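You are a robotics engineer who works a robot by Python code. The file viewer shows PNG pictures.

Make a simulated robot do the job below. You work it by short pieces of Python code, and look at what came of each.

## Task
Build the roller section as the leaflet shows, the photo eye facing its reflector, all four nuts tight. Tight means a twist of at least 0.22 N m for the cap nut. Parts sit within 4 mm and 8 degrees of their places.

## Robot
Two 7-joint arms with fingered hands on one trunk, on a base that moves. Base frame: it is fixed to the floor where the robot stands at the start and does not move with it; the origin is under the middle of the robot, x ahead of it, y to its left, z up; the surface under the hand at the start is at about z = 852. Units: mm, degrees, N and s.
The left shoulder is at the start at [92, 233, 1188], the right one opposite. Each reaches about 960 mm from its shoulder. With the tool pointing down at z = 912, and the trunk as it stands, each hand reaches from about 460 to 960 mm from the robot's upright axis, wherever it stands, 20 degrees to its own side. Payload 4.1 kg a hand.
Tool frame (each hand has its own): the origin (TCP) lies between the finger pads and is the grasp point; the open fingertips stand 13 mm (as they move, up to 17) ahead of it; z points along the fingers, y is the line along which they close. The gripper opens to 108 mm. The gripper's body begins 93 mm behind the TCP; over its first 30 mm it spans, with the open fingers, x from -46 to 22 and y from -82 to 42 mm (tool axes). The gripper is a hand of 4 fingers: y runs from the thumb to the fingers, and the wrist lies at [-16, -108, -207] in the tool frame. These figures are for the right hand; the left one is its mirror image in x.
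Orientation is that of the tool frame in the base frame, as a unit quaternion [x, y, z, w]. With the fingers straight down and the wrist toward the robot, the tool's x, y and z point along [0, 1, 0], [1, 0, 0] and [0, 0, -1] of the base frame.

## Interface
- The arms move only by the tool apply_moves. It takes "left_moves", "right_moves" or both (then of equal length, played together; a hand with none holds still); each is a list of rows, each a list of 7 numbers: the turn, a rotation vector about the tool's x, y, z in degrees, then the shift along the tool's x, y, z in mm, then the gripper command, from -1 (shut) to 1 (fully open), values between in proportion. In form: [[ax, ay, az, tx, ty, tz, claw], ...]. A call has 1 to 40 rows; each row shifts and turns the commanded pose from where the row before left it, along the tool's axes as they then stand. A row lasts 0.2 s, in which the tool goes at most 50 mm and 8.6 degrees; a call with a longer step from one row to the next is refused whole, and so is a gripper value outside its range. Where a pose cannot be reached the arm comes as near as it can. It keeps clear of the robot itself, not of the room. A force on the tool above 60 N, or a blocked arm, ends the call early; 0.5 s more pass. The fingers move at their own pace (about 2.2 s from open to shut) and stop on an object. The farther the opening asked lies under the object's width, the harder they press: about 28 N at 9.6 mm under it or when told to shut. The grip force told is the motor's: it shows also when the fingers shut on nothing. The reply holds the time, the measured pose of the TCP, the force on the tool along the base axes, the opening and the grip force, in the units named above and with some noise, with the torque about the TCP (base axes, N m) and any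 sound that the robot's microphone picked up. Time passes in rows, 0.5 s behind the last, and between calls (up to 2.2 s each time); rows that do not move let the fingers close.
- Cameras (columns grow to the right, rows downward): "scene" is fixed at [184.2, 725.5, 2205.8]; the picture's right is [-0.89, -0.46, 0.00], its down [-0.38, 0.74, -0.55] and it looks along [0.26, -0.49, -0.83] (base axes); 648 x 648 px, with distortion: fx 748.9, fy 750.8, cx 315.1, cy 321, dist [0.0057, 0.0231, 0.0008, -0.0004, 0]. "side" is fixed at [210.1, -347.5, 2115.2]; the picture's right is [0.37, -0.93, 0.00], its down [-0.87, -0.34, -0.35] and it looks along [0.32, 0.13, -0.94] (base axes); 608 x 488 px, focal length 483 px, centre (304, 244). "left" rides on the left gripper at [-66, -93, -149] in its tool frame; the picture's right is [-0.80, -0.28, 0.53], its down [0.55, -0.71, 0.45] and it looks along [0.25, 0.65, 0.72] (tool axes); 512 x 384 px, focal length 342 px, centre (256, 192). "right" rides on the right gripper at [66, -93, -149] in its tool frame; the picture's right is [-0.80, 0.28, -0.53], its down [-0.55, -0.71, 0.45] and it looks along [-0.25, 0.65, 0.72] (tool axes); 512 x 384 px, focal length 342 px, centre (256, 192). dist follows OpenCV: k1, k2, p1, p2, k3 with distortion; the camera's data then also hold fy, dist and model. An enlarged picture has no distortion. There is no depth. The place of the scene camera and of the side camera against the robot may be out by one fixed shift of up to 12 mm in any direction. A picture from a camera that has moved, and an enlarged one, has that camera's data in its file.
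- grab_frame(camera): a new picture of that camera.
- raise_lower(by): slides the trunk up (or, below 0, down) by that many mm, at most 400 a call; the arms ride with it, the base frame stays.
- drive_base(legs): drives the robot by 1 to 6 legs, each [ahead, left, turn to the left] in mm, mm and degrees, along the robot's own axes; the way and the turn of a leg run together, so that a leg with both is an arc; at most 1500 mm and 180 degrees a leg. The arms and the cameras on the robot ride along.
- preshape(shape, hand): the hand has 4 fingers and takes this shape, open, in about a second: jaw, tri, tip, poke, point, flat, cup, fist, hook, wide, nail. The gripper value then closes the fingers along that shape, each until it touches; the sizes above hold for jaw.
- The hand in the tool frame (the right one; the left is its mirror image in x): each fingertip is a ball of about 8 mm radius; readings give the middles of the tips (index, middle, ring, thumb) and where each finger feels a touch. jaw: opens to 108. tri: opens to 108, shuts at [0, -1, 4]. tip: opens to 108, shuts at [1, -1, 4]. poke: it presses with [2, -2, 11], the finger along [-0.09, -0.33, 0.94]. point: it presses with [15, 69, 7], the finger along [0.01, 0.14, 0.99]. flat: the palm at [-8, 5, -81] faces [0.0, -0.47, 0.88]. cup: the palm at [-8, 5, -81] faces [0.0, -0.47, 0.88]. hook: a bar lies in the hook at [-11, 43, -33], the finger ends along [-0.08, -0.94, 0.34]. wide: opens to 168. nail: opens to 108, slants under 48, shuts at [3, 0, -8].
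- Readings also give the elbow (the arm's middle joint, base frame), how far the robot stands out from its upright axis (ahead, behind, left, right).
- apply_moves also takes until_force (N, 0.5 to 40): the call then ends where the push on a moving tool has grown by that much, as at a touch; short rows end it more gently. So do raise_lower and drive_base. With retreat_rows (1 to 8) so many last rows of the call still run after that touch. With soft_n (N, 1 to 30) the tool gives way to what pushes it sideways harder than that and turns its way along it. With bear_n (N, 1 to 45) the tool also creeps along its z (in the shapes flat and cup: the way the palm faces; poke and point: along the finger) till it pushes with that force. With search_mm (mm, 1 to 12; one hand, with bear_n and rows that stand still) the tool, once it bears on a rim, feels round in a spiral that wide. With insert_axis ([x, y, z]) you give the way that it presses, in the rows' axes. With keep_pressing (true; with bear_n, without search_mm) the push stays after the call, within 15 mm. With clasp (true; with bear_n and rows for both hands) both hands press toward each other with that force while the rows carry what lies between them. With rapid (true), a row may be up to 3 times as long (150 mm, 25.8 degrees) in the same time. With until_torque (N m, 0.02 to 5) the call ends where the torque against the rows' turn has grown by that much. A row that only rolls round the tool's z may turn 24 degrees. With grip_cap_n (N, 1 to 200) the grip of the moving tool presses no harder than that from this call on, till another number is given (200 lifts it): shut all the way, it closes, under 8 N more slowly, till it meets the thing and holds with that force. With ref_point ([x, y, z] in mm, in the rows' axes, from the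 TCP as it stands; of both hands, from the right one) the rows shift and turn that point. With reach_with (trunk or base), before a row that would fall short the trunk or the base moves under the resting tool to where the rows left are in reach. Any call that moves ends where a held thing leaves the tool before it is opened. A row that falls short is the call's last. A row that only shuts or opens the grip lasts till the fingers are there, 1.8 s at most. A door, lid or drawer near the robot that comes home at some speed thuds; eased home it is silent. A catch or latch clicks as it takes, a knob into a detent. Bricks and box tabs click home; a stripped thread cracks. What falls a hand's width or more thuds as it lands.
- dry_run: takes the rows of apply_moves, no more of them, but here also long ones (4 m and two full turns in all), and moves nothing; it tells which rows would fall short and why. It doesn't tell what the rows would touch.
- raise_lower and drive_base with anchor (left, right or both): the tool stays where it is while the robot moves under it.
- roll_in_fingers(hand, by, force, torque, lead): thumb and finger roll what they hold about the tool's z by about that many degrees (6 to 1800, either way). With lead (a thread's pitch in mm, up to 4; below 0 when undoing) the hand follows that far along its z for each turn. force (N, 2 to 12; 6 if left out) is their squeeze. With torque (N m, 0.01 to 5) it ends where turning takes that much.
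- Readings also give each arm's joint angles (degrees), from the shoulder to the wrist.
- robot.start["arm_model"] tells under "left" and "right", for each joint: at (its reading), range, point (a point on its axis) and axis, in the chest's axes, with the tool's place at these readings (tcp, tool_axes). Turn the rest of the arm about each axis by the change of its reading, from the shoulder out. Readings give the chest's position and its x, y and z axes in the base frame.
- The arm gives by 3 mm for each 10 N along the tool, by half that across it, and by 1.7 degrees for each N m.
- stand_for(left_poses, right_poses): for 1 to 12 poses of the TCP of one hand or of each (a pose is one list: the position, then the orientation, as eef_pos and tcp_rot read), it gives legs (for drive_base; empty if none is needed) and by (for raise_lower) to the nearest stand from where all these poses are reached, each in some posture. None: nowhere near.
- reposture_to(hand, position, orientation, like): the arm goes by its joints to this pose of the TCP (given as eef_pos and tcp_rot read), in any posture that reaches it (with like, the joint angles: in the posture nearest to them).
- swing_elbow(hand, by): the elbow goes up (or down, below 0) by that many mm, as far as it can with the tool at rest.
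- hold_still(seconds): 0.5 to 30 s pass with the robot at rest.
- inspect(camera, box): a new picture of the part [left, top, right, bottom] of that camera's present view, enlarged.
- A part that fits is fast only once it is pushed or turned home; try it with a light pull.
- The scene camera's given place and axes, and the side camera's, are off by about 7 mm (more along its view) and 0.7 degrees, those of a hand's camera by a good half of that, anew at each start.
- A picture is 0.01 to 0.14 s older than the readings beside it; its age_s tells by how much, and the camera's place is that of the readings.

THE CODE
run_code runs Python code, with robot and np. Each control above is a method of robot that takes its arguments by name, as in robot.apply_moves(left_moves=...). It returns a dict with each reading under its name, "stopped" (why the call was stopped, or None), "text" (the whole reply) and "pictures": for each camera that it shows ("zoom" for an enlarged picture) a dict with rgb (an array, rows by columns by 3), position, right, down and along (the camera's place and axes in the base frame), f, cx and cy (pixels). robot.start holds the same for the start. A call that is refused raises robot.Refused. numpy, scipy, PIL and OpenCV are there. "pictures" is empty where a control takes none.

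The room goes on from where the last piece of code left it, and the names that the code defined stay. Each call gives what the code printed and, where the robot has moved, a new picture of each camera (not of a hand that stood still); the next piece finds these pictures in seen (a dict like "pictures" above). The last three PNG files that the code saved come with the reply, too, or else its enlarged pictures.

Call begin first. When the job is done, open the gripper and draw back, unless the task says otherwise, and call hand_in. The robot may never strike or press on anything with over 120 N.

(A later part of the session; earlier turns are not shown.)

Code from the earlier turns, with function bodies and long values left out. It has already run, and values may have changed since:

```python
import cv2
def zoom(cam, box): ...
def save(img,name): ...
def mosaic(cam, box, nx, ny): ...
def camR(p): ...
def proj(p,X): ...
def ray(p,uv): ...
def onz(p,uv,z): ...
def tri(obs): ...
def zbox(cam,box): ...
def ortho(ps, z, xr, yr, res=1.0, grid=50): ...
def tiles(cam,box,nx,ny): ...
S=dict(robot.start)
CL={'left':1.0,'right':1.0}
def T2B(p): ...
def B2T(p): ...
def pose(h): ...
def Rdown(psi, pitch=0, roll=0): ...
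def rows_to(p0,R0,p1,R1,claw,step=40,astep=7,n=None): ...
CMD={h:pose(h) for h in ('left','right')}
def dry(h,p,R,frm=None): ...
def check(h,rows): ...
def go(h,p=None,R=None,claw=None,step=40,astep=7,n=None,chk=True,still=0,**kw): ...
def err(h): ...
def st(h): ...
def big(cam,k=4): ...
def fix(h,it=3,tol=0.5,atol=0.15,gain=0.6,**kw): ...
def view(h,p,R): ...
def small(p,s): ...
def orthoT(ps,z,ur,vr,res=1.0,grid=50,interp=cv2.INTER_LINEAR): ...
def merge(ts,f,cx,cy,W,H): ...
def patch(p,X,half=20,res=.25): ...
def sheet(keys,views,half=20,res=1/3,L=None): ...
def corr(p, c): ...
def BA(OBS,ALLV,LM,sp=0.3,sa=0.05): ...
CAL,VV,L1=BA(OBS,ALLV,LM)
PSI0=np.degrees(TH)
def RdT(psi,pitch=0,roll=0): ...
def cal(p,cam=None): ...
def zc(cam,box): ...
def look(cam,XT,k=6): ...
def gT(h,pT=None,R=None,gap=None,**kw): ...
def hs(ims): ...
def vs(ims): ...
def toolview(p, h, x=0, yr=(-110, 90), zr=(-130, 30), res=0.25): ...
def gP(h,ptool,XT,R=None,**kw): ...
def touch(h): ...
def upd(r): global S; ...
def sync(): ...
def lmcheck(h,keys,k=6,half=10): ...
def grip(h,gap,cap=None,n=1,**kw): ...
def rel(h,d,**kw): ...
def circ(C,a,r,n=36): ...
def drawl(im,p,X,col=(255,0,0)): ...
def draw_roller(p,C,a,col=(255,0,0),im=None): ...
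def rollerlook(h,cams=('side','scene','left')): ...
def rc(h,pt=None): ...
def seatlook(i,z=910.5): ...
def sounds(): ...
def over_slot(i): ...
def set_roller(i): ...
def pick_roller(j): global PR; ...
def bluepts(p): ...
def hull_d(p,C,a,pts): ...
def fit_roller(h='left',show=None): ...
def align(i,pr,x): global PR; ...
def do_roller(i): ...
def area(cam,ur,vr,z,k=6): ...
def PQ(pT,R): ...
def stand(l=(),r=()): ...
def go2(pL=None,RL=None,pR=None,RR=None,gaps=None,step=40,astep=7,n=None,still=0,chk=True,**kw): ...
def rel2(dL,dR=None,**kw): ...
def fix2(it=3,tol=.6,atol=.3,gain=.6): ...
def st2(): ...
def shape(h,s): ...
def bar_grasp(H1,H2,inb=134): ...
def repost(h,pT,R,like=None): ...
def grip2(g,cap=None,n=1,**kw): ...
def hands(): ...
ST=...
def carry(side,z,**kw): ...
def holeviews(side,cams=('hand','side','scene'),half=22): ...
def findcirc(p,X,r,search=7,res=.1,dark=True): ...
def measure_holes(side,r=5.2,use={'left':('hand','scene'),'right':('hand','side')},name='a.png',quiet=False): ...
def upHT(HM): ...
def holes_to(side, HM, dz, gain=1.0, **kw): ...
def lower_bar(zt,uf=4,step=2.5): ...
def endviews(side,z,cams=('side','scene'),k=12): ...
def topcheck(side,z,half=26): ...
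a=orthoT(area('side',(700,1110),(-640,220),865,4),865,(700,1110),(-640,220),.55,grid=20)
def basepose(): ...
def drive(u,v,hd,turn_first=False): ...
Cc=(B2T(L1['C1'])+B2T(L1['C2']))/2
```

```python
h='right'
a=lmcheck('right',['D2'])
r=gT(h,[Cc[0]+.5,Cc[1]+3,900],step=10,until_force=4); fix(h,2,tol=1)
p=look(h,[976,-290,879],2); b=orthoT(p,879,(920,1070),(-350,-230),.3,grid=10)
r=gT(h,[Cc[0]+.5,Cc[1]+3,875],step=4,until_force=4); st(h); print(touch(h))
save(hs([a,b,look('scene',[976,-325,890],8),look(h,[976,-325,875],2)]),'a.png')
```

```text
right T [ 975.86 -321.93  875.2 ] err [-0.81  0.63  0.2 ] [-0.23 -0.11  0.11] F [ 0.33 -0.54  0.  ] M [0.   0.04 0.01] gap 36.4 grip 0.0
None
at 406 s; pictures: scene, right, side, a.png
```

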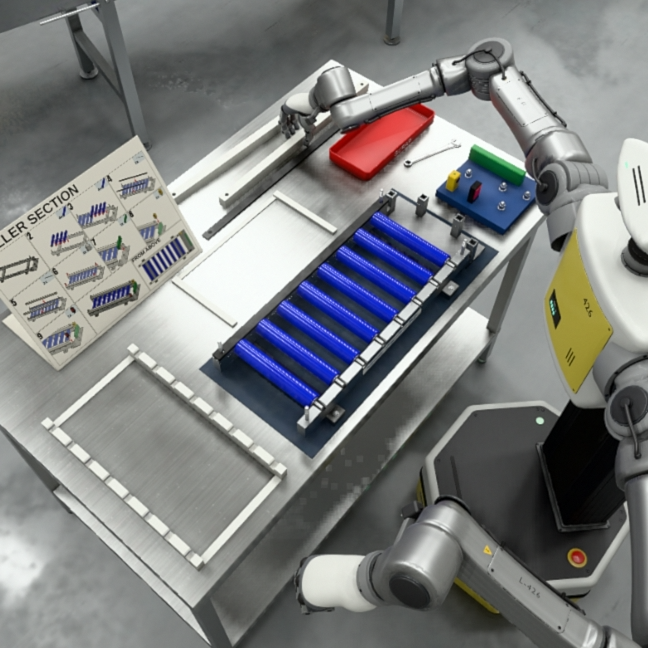

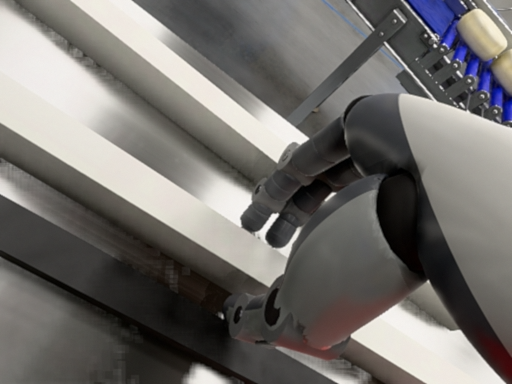

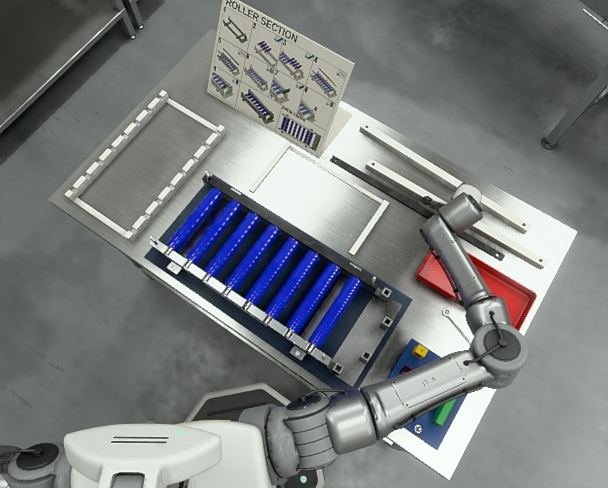

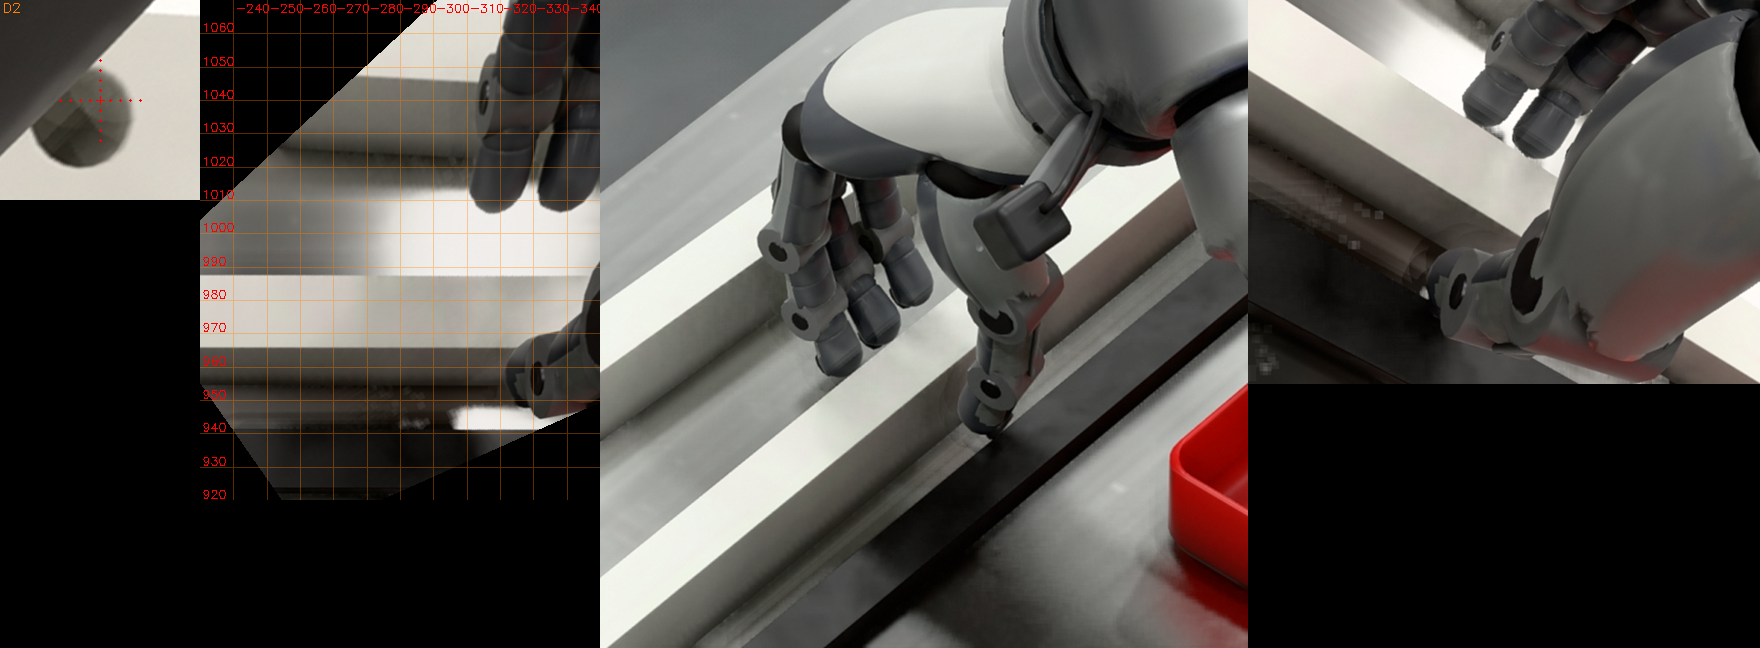

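```python
grip(h,8,cap=22,n=3); st(h); print(touch(h))
rel(h,[0,0,14],step=3,still=3); st(h); print(touch(h),S.get('right_mean force'))
def barends(X1,X2,r,cams=('side','scene'),search=9,name='a.png'):
    ims=[]; out=[]
    for X in (X1,X2):
        obs=[]
        for c in cams:
            p=look(c,X,12); T,s,vis=findcirc(p,T2B(X),r,search); ims.append(vis); obs.append((p,proj(p,T2B(T))))
        Y,e=tri(obs); out.append(B2T(Y)); print(B2T(Y),e)
    save(hs(ims),name); return out
E=barends(B2T(L1['C1'])+[0,0,14],B2T(L1['C2'])+[0,0,14],5.0)
```

```text
right T [ 975.98 -322.01  875.1 ] err [-0.69  0.55  0.1 ] [-0.3 -0.2  0.2] F [ 0.45  0.72 -0.1 ] M [-0.04 -0.02  0.04] gap 16.1 grip 22.3
[[8.8, 10.3, 4.0], [-8.8, 9.5, 3.9], [-27.0, 9.9, 1.0], [0.1, -12.0, 3.4]]
right T [ 975.58 -322.51  887.2 ] err [-1.09  0.05 -1.8 ] [-0.23 -0.11  0.11] F [ 0.18  0.55 -3.3 ] M [-0.02  0.03  0.01] gap 15.6 grip 21.7
[[9.2, 9.8, 3.6], [-9.2, 9.7, 3.8], [-27.0, 10.5, 1.0], [-0.5, -12.9, 3.6]] [0.0, 0.12, -3.05]
[977.44 -64.11 892.22] [0.05, 0.05]
[ 972.05 -587.67  890.98] [0.14, 0.14]
at 410 s; pictures: scene, right, side, a.png
```

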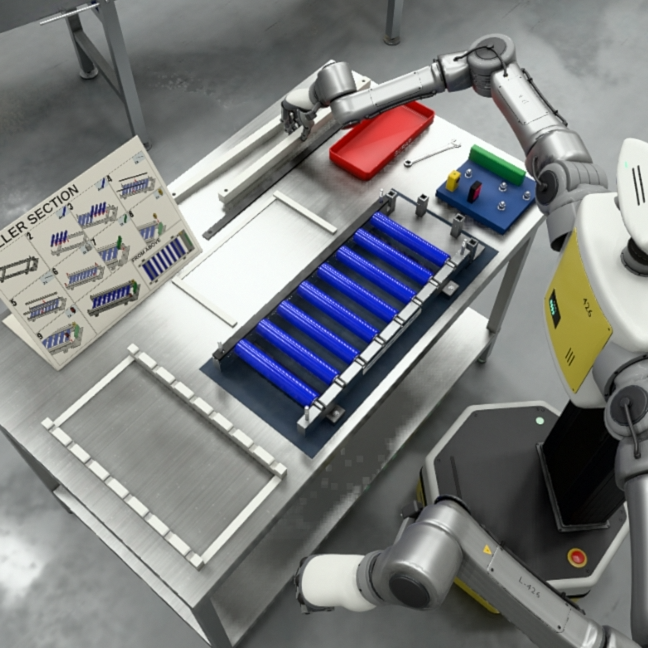

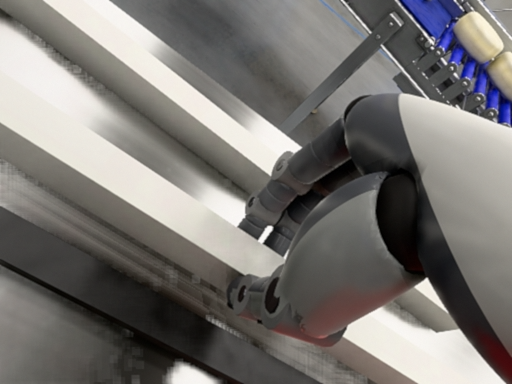

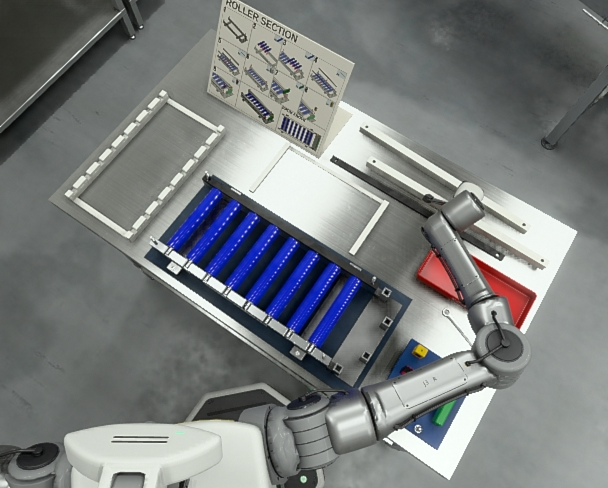

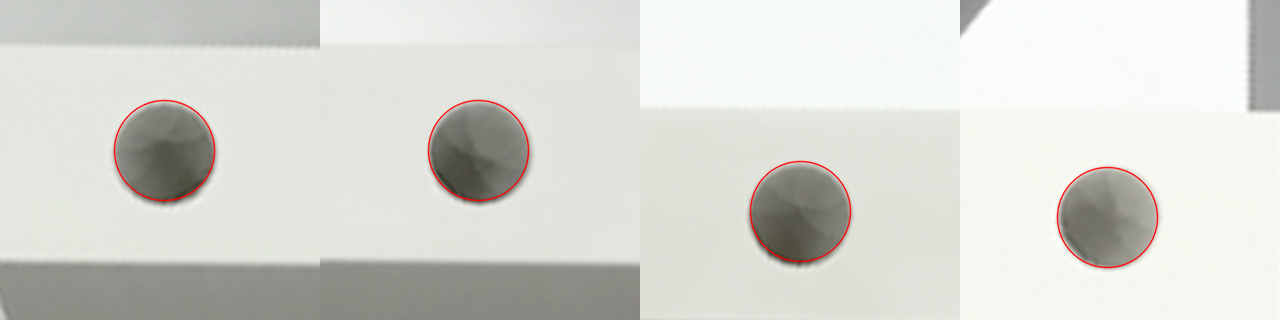

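```python
gT(h,[976,-322.5,945],step=12); gT(h,[825,-322.5,945],step=16); gT(h,[825,18,945],step=20,still=1); st(h); print(S['right_joint angles'])
gT(h,[825,18,900],step=10)
r=gT(h,[825,18,880],step=2.5,until_force=4); st(h)
save(hs([look('scene',[825,18,890],2.5),look('side',[825,18,890],2.5)]),'a.png')
```

```text
right T [822.61  19.01 943.  ] err [-2.39  1.01 -2.  ] [-0.32 -0.04  0.04] F [ 0.04  0.73 -2.3 ] M [ 0.02 -0.03 -0.02] gap 15.6 grip 22.6
[50.9, 59.3, -46.5, 104.2, 39.3, -98.1, 89.1]
STOPPED: stopped in row 7 (right hand): the force on the tool changed by as much as was asked; the commanded pose now lies on the row's line, as far along as the tool got
right T [826.21  19.42 887.1 ] err [0. 0. 0.] [0. 0. 0.] F [-0.49  0.81 -2.8 ] M [ 0.05  0.   -0.01] gap 15.7 grip 22.4
at 422 s; pictures: scene, right, side, a.png
```

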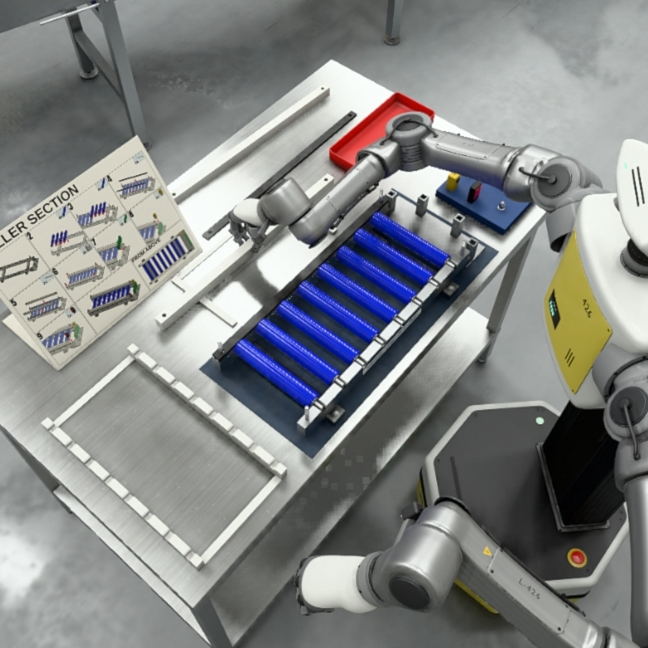

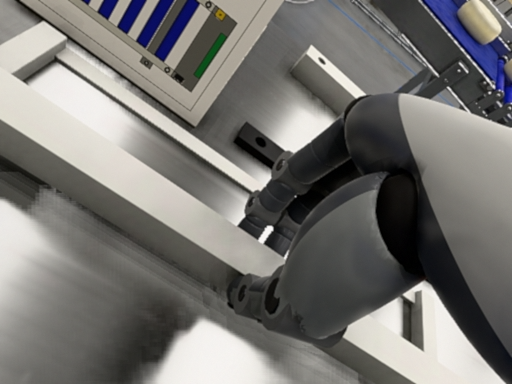

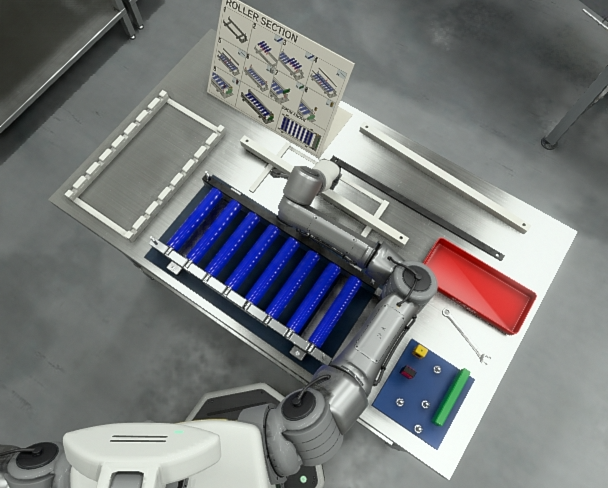

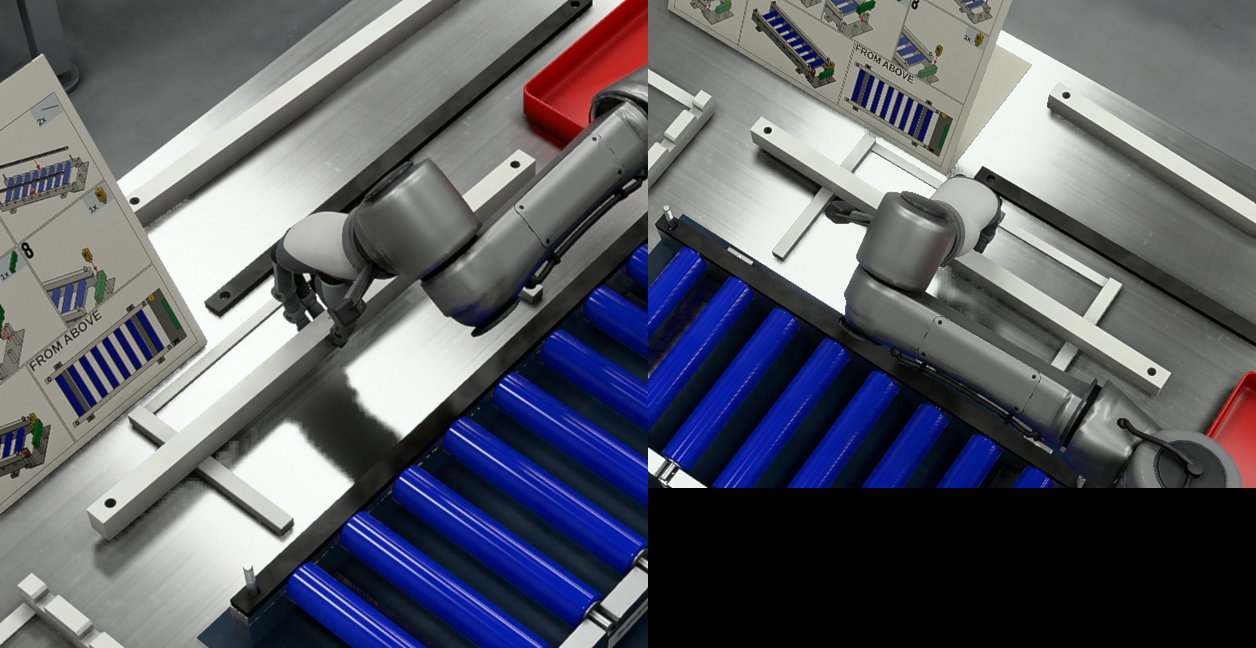

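```python
grip(h,38,n=2); print(sounds()); rel(h,[0,0,25],step=8); rel(h,[0,0,70],step=30)
Bc=(B2T(L1['B1'])+B2T(L1['B2']))/2; print(Bc)
gT(h,[850,-200,990]); shape(h,'nail'); grip(h,31,n=2); print(S['right_fingertips'],S['right_finger_gap'])
tp=np.array(S['right_fingertips']); mid=(tp[0]+tp[3])/2; print(mid)
gP(h,[mid[0],mid[1],0],[Bc[0],Bc[1],900],RdT(0)); gP(h,[mid[0],mid[1],0],[Bc[0],Bc[1],868],step=8,still=1); fix(h); st(h)
p=look(h,[937,-190,860],2); b=orthoT(p,860,(890,990),(-260,-140),.25,grid=10)
save(hs([b,look('scene',[937,-226,870],10),look(h,[937,-226,860],2.5)]),'a.png')
```

```text
[]
[ 937.11 -226.25  859.88]
[[1.1, 22.7, -8.0], [-10.7, -4.1, -51.8], [-27.1, -8.3, -59.6], [-0.2, -23.8, -8.3]] 32.3
[ 0.45 -0.55 -8.15]
right T [ 937.34 -226.92  867.7 ] err [-0.32 -0.22 -0.3 ] [-0.07 -0.09 -0.05] F [0.27 0.16 0.  ] M [-0.01 -0.    0.  ] gap 32.4 grip 0.0
at 436 s; pictures: scene, right, side, a.png
```

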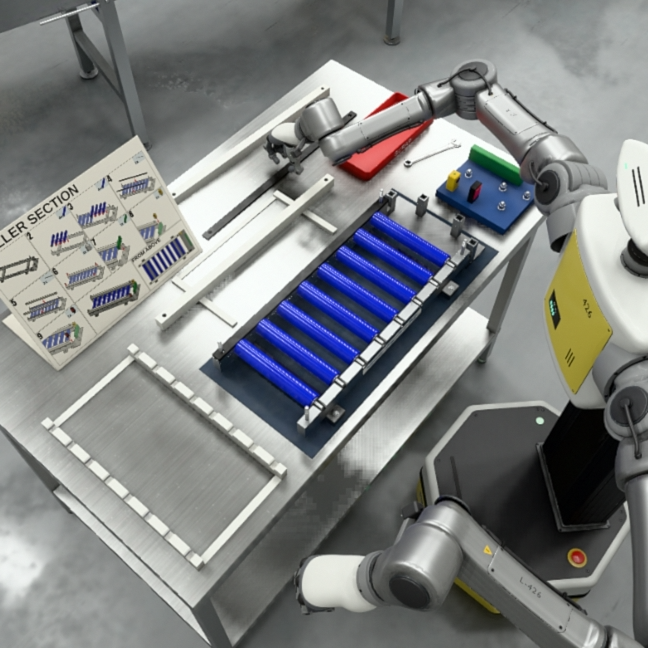

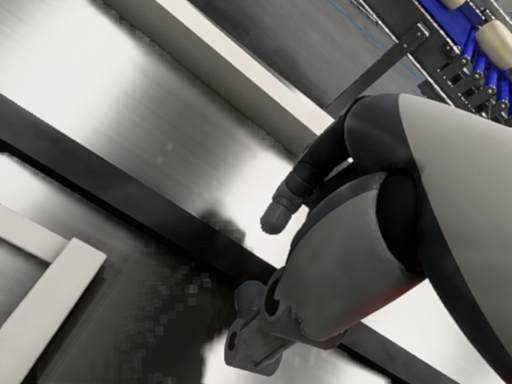

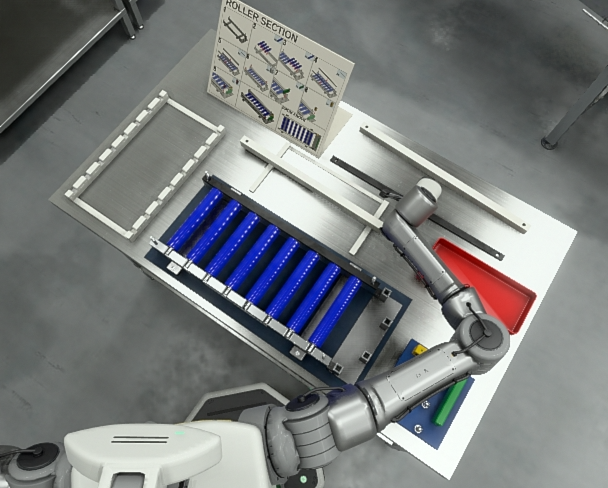

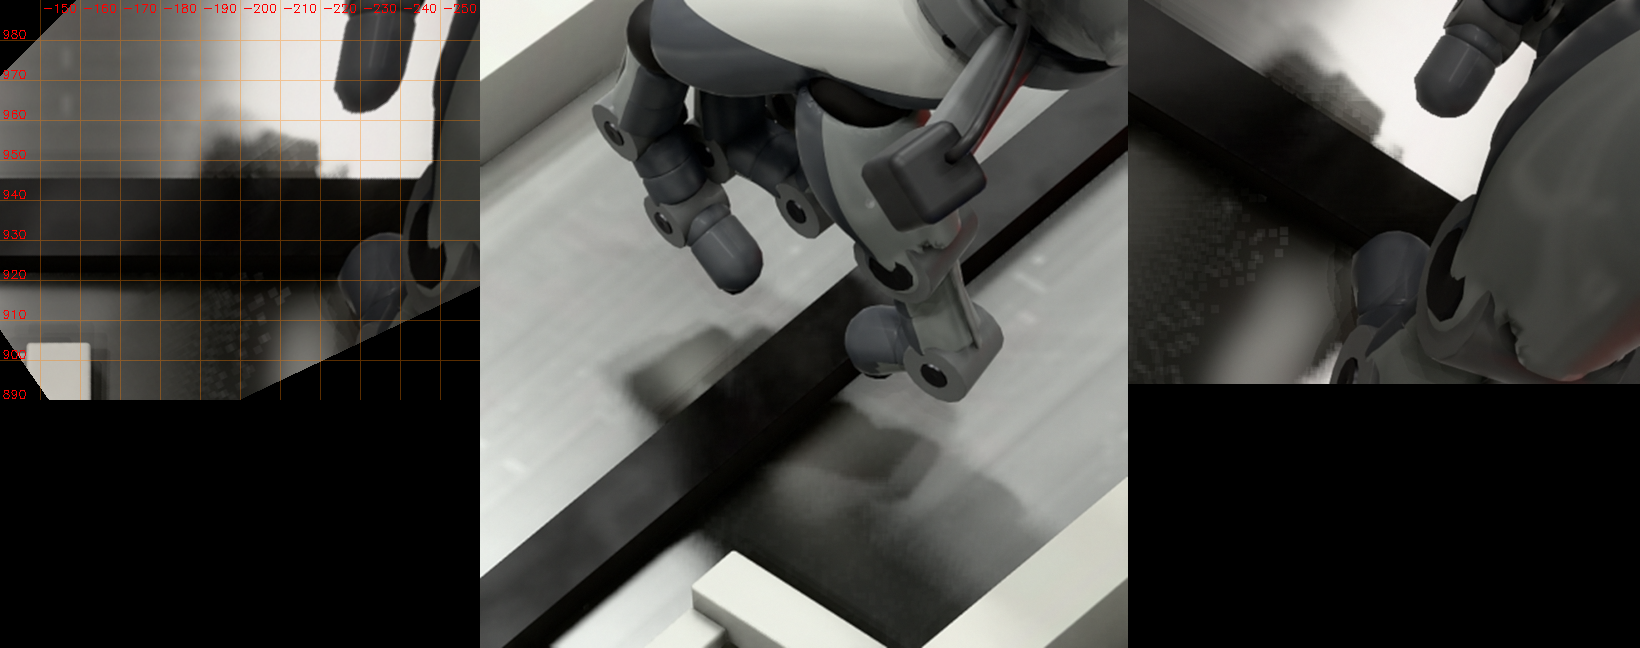

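```python
gP(h,[mid[0],mid[1],0],[Bc[0]-.7,Bc[1],858.5],step=4)
r=grip(h,31,n=6,bear_n=3); sync(); st(h); print(touch(h))
r=grip(h,0,cap=6,n=4,bear_n=3); sync(); st(h); print(touch(h),S['right_fingertips'])
rel(h,[0,0,10],step=3,still=3); st(h); print(touch(h),S.get('right_mean force'),S['right_fingertips'])
E=barends(B2T(L1['B1'])+[0,0,8],B2T(L1['B2'])+[0,0,8],5.2,name='b.png')
save(hs([look('scene',[937,-226,870],10),look(h,[937,-226,870],2.5)]),'a.png')
```

```text
right T [ 937.14 -227.38  850.7 ] err [0. 0. 0.] [0. 0. 0.] F [-0.01 -0.41 -0.5 ] M [0.03 0.01 0.03] gap 32.4 grip 0.1
[[4.4, 19.6, 0.4], None, None, None]
right T [ 936.83 -226.94  850.8 ] err [0. 0. 0.] [0. 0. 0.] F [ 0.04 -0.61  3.  ] M [ 0.01 -0.01 -0.04] gap 15.5 grip 5.9
[[3.6, 11.0, -4.7], None, None, [1.2, -9.8, -8.3]] [[2.6, 16.5, -8.1], [-9.8, -3.5, -62.6], [-27.4, -5.8, -70.2], [0.9, -16.0, -9.4]]
right T [ 935.81 -226.96  858.4 ] err [-1.02 -0.03 -2.4 ] [-0.09  0.07 -0.  ] F [ 0.97 -0.19 -1.1 ] M [-0.   -0.03  0.01] gap 14.3 grip 6.4
[[2.0, 9.6, -6.7], None, None, [1.2, -9.9, -7.5]] [0.14, 0.28, -1.37] [[1.5, 14.6, -7.2], [-9.8, -3.5, -62.6], [-26.7, -4.0, -71.2], [0.9, -16.0, -9.4]]
[932.63  36.07 864.9 ] [0.12, 0.12]
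[ 938.55 -487.57  868.91] [0.01, 0.01]
at 443 s; pictures: scene, right, side, b.png, a.png
```

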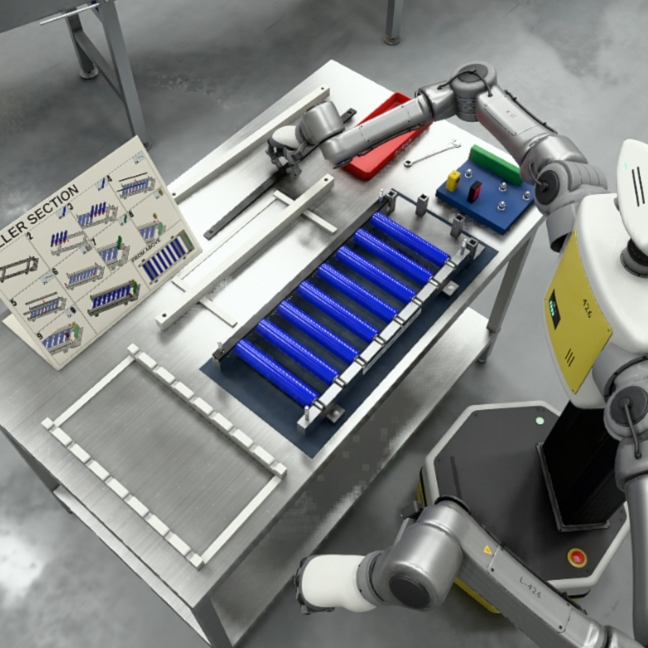

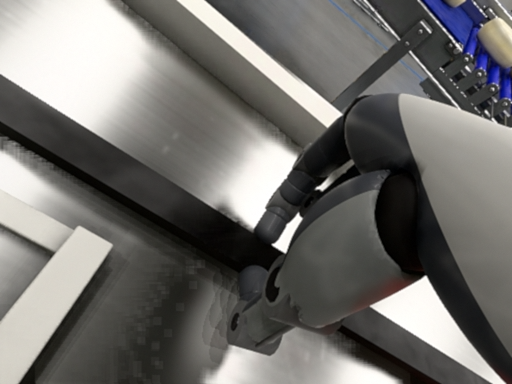

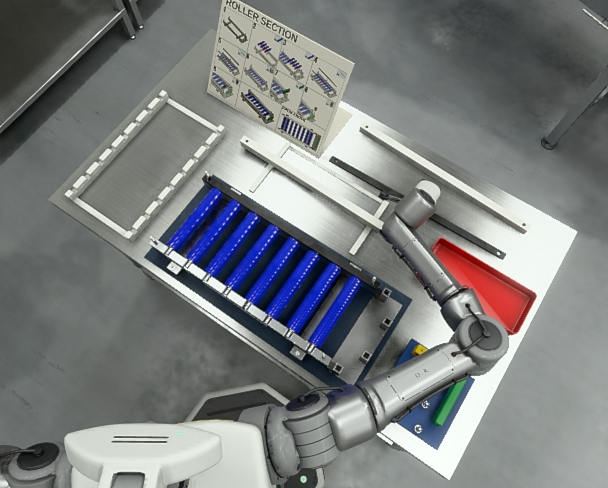

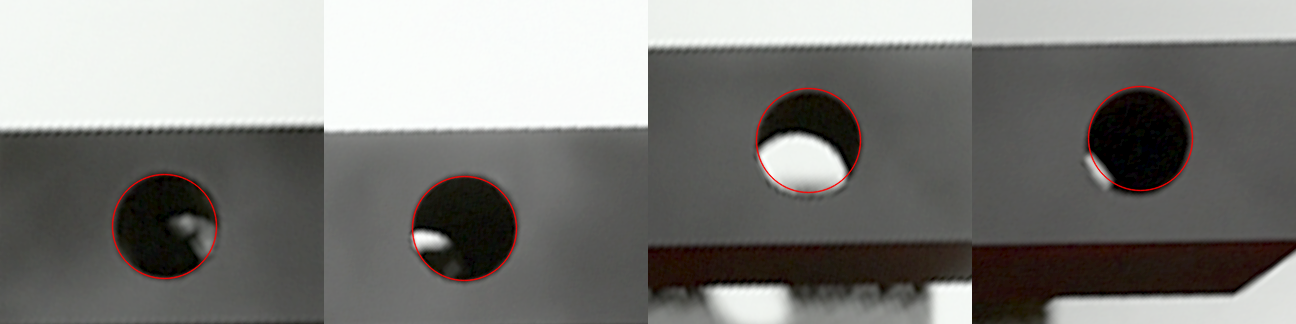

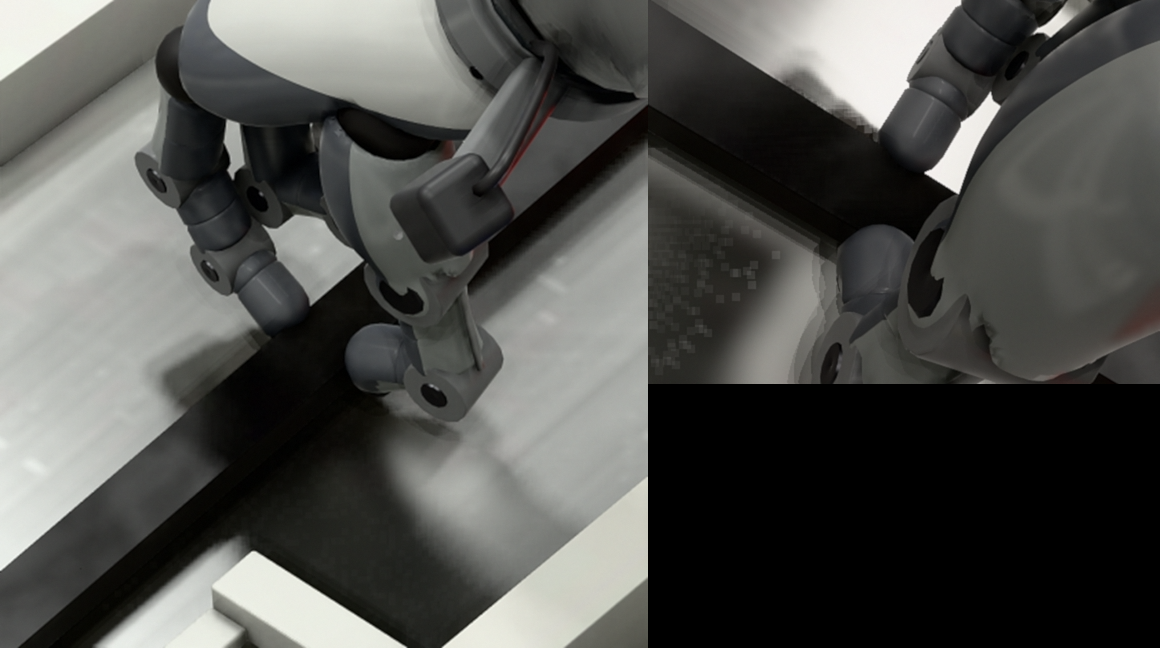

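```python
upd(robot.hold_still(seconds=6)); st(h); print(touch(h),S.get('right_mean force'),S['right_fingertips'])
E=barends(*E,5.2,name='b.png')
rel(h,[0,0,8],step=4); rel(h,[-8,0,0],step=4); rel(h,[8,0,0],step=4); rel(h,[0,0,-8],step=4,still=2); st(h); print(touch(h),S.get('right_mean force'),S['right_fingertips'])
E=barends(*E,5.2,name='b.png')
```

```text
right T [ 935.81 -226.96  858.4 ] err [-1.02 -0.03 -2.4 ] [-0.09  0.07 -0.  ] F [-0.45  0.62 -1.  ] M [-0.02 -0.02 -0.02] gap 14.3 grip 6.2
[[1.8, 9.9, -7.5], None, None, [0.9, -10.7, -6.9]] [0.1, -0.07, -1.36] [[1.5, 14.6, -7.2], [-9.8, -3.5, -62.6], [-26.7, -4.0, -71.2], [0.9, -16.0, -9.4]]
[931.7   36.02 864.75] [0.36, 0.36]
[ 939.94 -487.64  868.52] [0.02, 0.02]
right T [ 936.38 -227.66  860.1 ] err [-0.45 -0.72 -0.7 ] [0.2  0.43 0.16] F [-0.08 -0.12 -0.8 ] M [-0.01  0.02  0.  ] gap 15.8 grip 5.9
[[2.7, 10.2, -6.5], None, None, [0.7, -9.7, -7.2]] [0.12, -0.13, -1.26] [[1.5, 14.6, -7.2], [-9.8, -3.5, -62.6], [-26.7, -4.0, -71.2], [0.9, -16.0, -9.4]]
[932.99  35.36 867.06] [0.18, 0.18]
[ 940.48 -488.25  868.38] [0.05, 0.05]
at 453 s; pictures: scene, side, b.png
```

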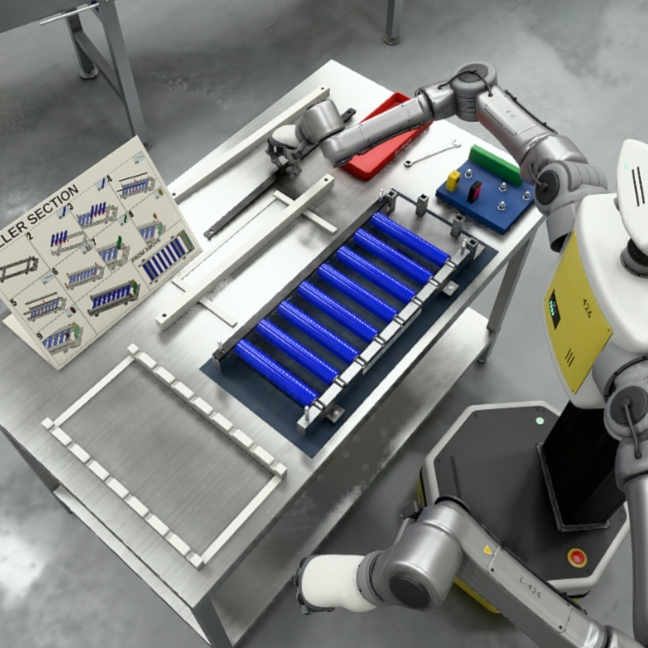

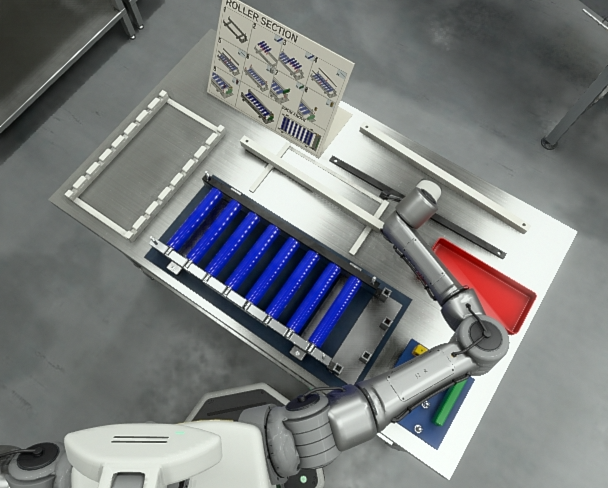

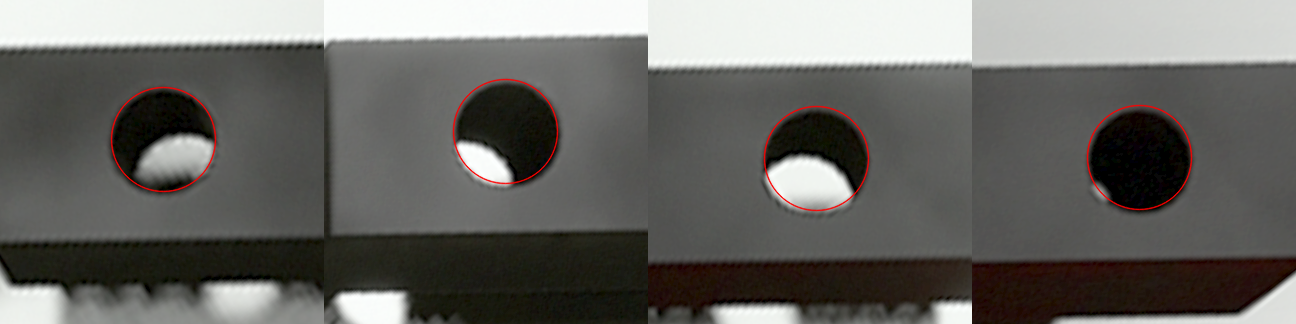

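```python
gT(h,[937,-227,906],step=8); gT(h,[865,-227,906],step=12); gT(h,[742,15,906],step=16); print(S['right_finger_gap'],touch(h))
gT(h,[742,15,873],step=7)
r=gT(h,[742,15,858],step=2,until_force=2.5); st(h); print(touch(h),S['right_joint angles'])
save(hs([look('scene',[760,18,880],2.5),look('side',[760,18,880],2.5)]),'a.png')
```

```text
STOPPED: stopped in row 12 (right hand): the held thing left the tool; the commanded pose is now the measured one
6.4 None
STOPPED: stopped in row 7 (right hand): the force on the tool changed by as much as was asked; the commanded pose now lies on the row's line, as far along as the tool got
right T [743.15  14.81 865.1 ] err [0. 0. 0.] [0. 0. 0.] F [-1.2   0.75 -0.6 ] M [0.01 0.   0.02] gap 0.0 grip 6.2
None [39.9, 54.1, -47.6, 114.0, 29.1, -101.6, 97.6]
at 466 s; pictures: scene, right, side, a.png
```

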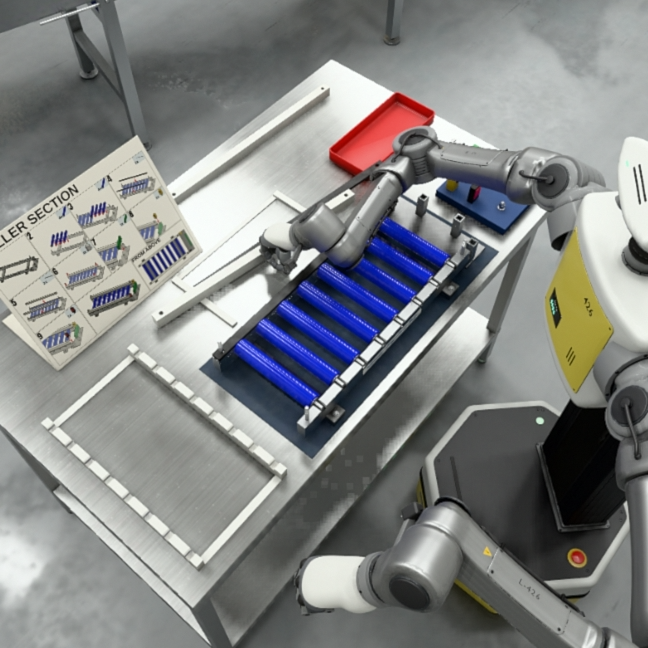

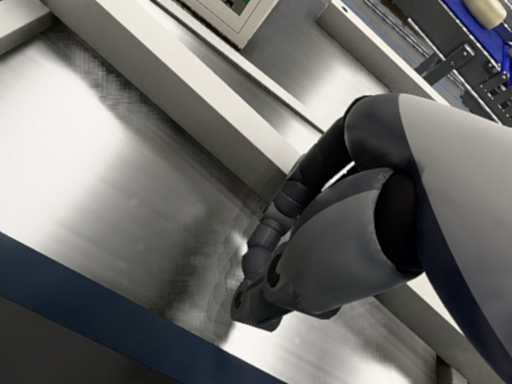

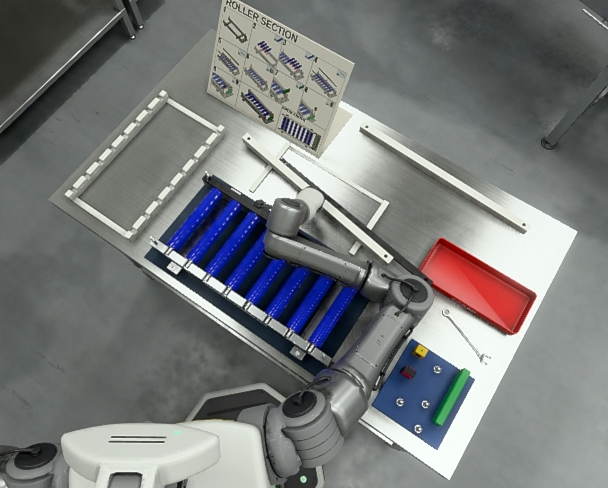

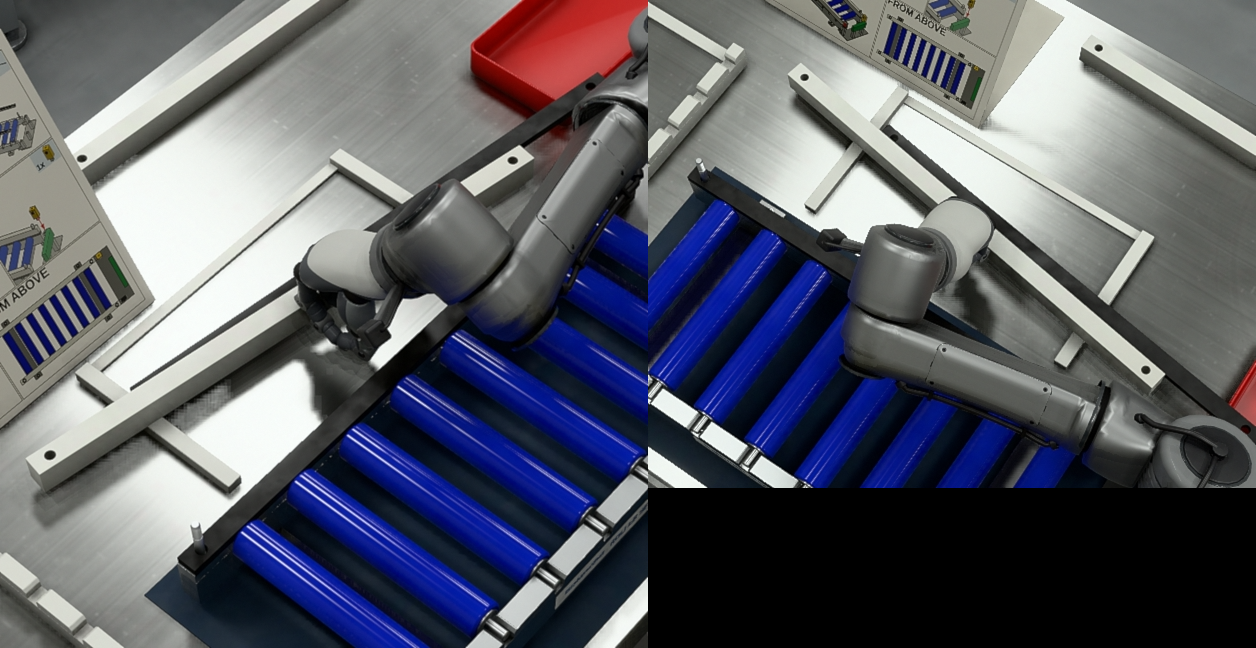

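```python
_go=go; _go2=go2
def go(h,*a,**kw):
    r=_go(h,*a,**kw)
    if r['stopped'] and not (('until_force' in kw or 'until_torque' in kw or 'search_mm' in kw) and 'left the tool' not in r['stopped']): raise RuntimeError('unexpected stop: '+r['stopped'])
    if sounds(): print('SOUND',sounds())
    return r
def go2(*a,**kw):
    r=_go2(*a,**kw)
    if r['stopped'] and not ('until_force' in kw and 'left the tool' not in r['stopped']): raise RuntimeError('unexpected stop: '+r['stopped'])
    if sounds(): print('SOUND',sounds())
    return r
rel(h,[-4,0,30],step=6); rel(h,[0,0,130],step=30); gT(h,[850,-560,1080],RdT(0),gap=30)
A1_=area('side',(690,960),(-480,330),870,4); A2_=area('scene',(690,960),(-480,330),870,4)
save(vs([orthoT(A1_,870,(690,960),(-480,330),.5,grid=20),orthoT(A2_,870,(690,960),(-480,330),.5,grid=20)]),'a.png')
```

```text
at 473 s; pictures: scene, right, side, a.png
```

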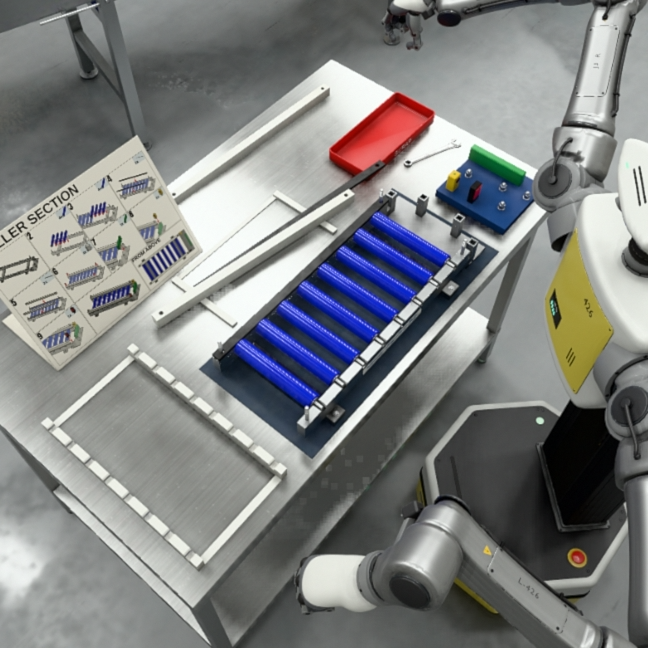

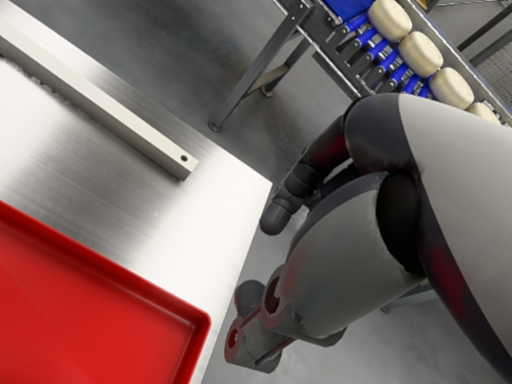

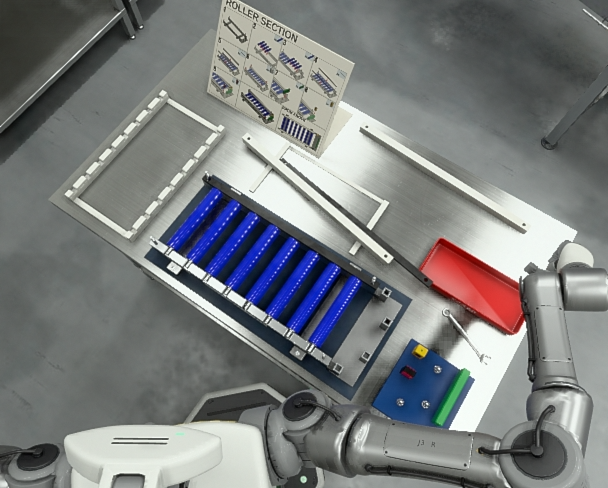

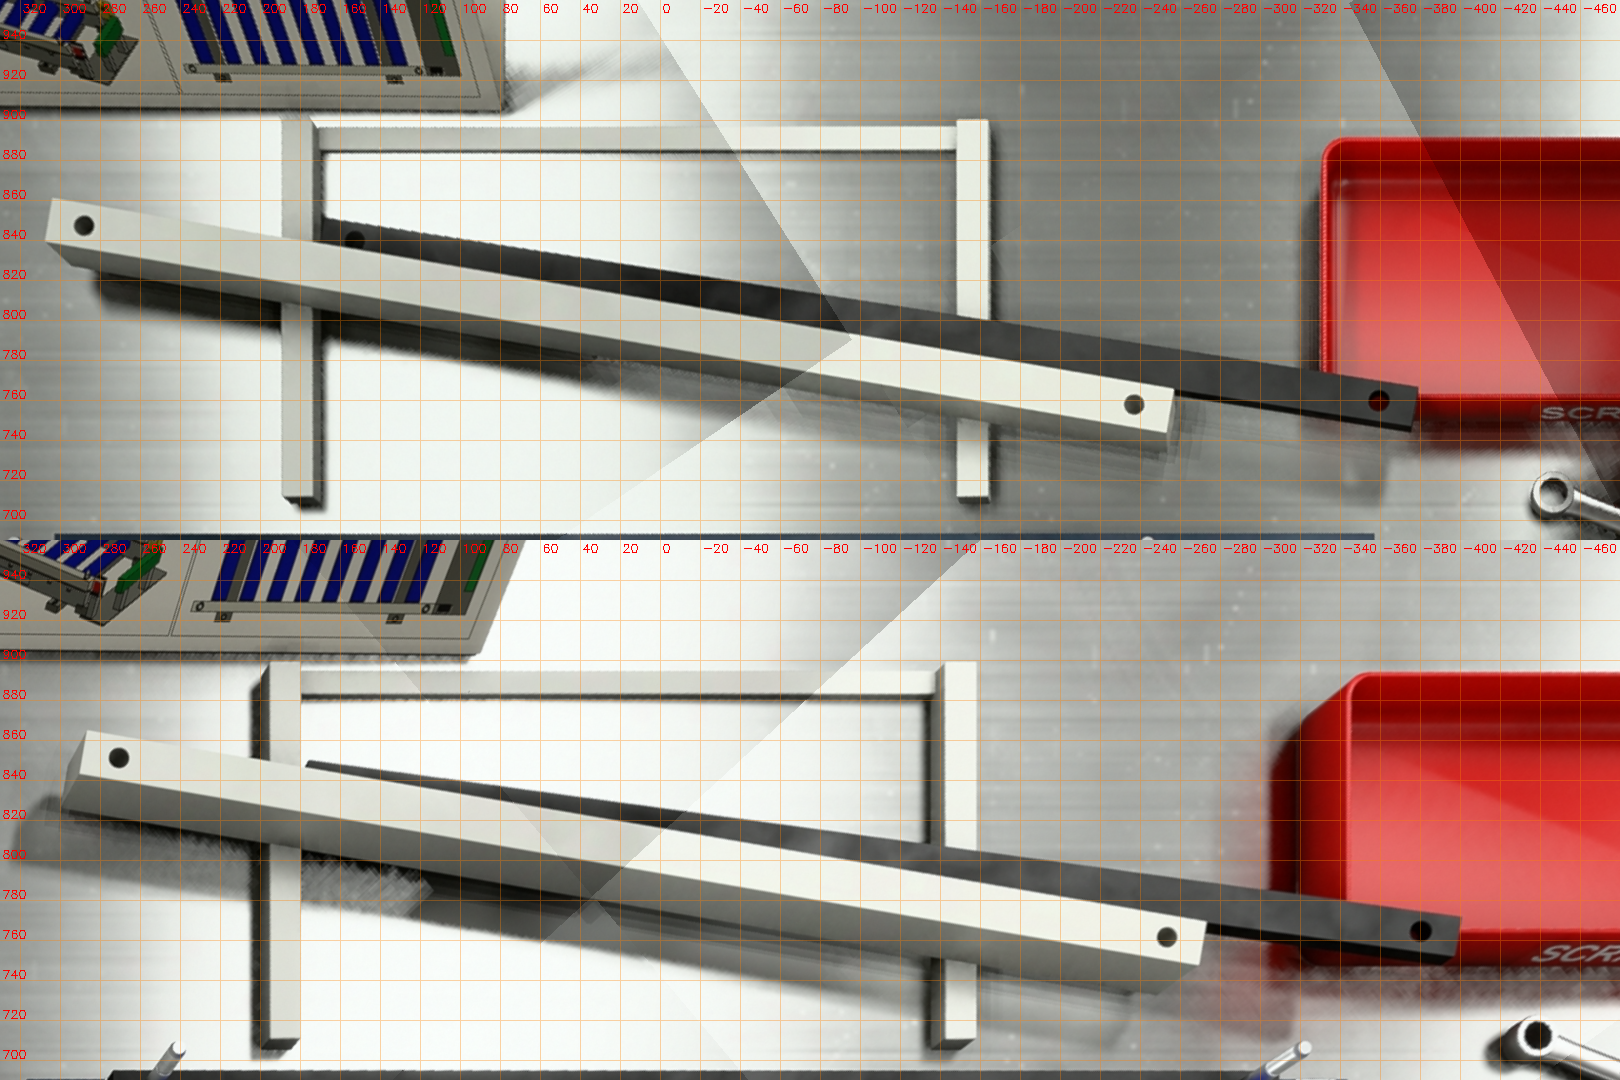

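```python
EC=barends(np.array([839,279,891.]),np.array([750,-238,891.]),5.1,name='a.png')
EB=barends(np.array([750,-358,895.]),np.array([750,-358,895.]),5.2,name='b.png')
Cc=(EC[0]+EC[1])/2; _,_,Rc=bar_grasp(*EC); print(Cc)
shape(h,'jaw'); gT(h,[800,-150,1020],Rc,gap=36); gP(h,[-3,-.5,0],[Cc[0],Cc[1],930],Rc,still=1); fix(h); st(h); print(S['right_joint angles'])
rr=rows_to(*CMD[h],T2B([730,78,900]),RdT(0),CL[h]); print(robot.dry_run(right_moves=rr)['text'])
```

```text
[838.33 278.32 890.77] [0.02, 0.02]
[ 750.28 -237.68  890.63] [0.03, 0.03]
[ 749.91 -357.6   896.65] [0.05, 0.05]
[ 749.91 -357.6   896.65] [0.05, 0.05]
[794.3   20.32 890.7 ]
right T [795.24  24.35 929.5 ] err [-0.06  1.15 -0.5 ] [ 0.24  0.25 -0.04] F [ 0.07 -1.21 -0.1 ] M [-0.02 -0.01  0.  ] gap 35.6 grip 0.1
[57.1, 61.0, -58.6, 107.1, 44.3, -100.6, 107.0]
every row is in reach
right fingertips at the last pose, as now bent (base frame): [[755.0, -83.0, 896.0], [751.0, -101.0, 896.0], [747.0, -118.0, 900.0], [702.0, -82.0, 898.0]]
at 481 s; pictures: scene, right, side, a.png, b.png
```

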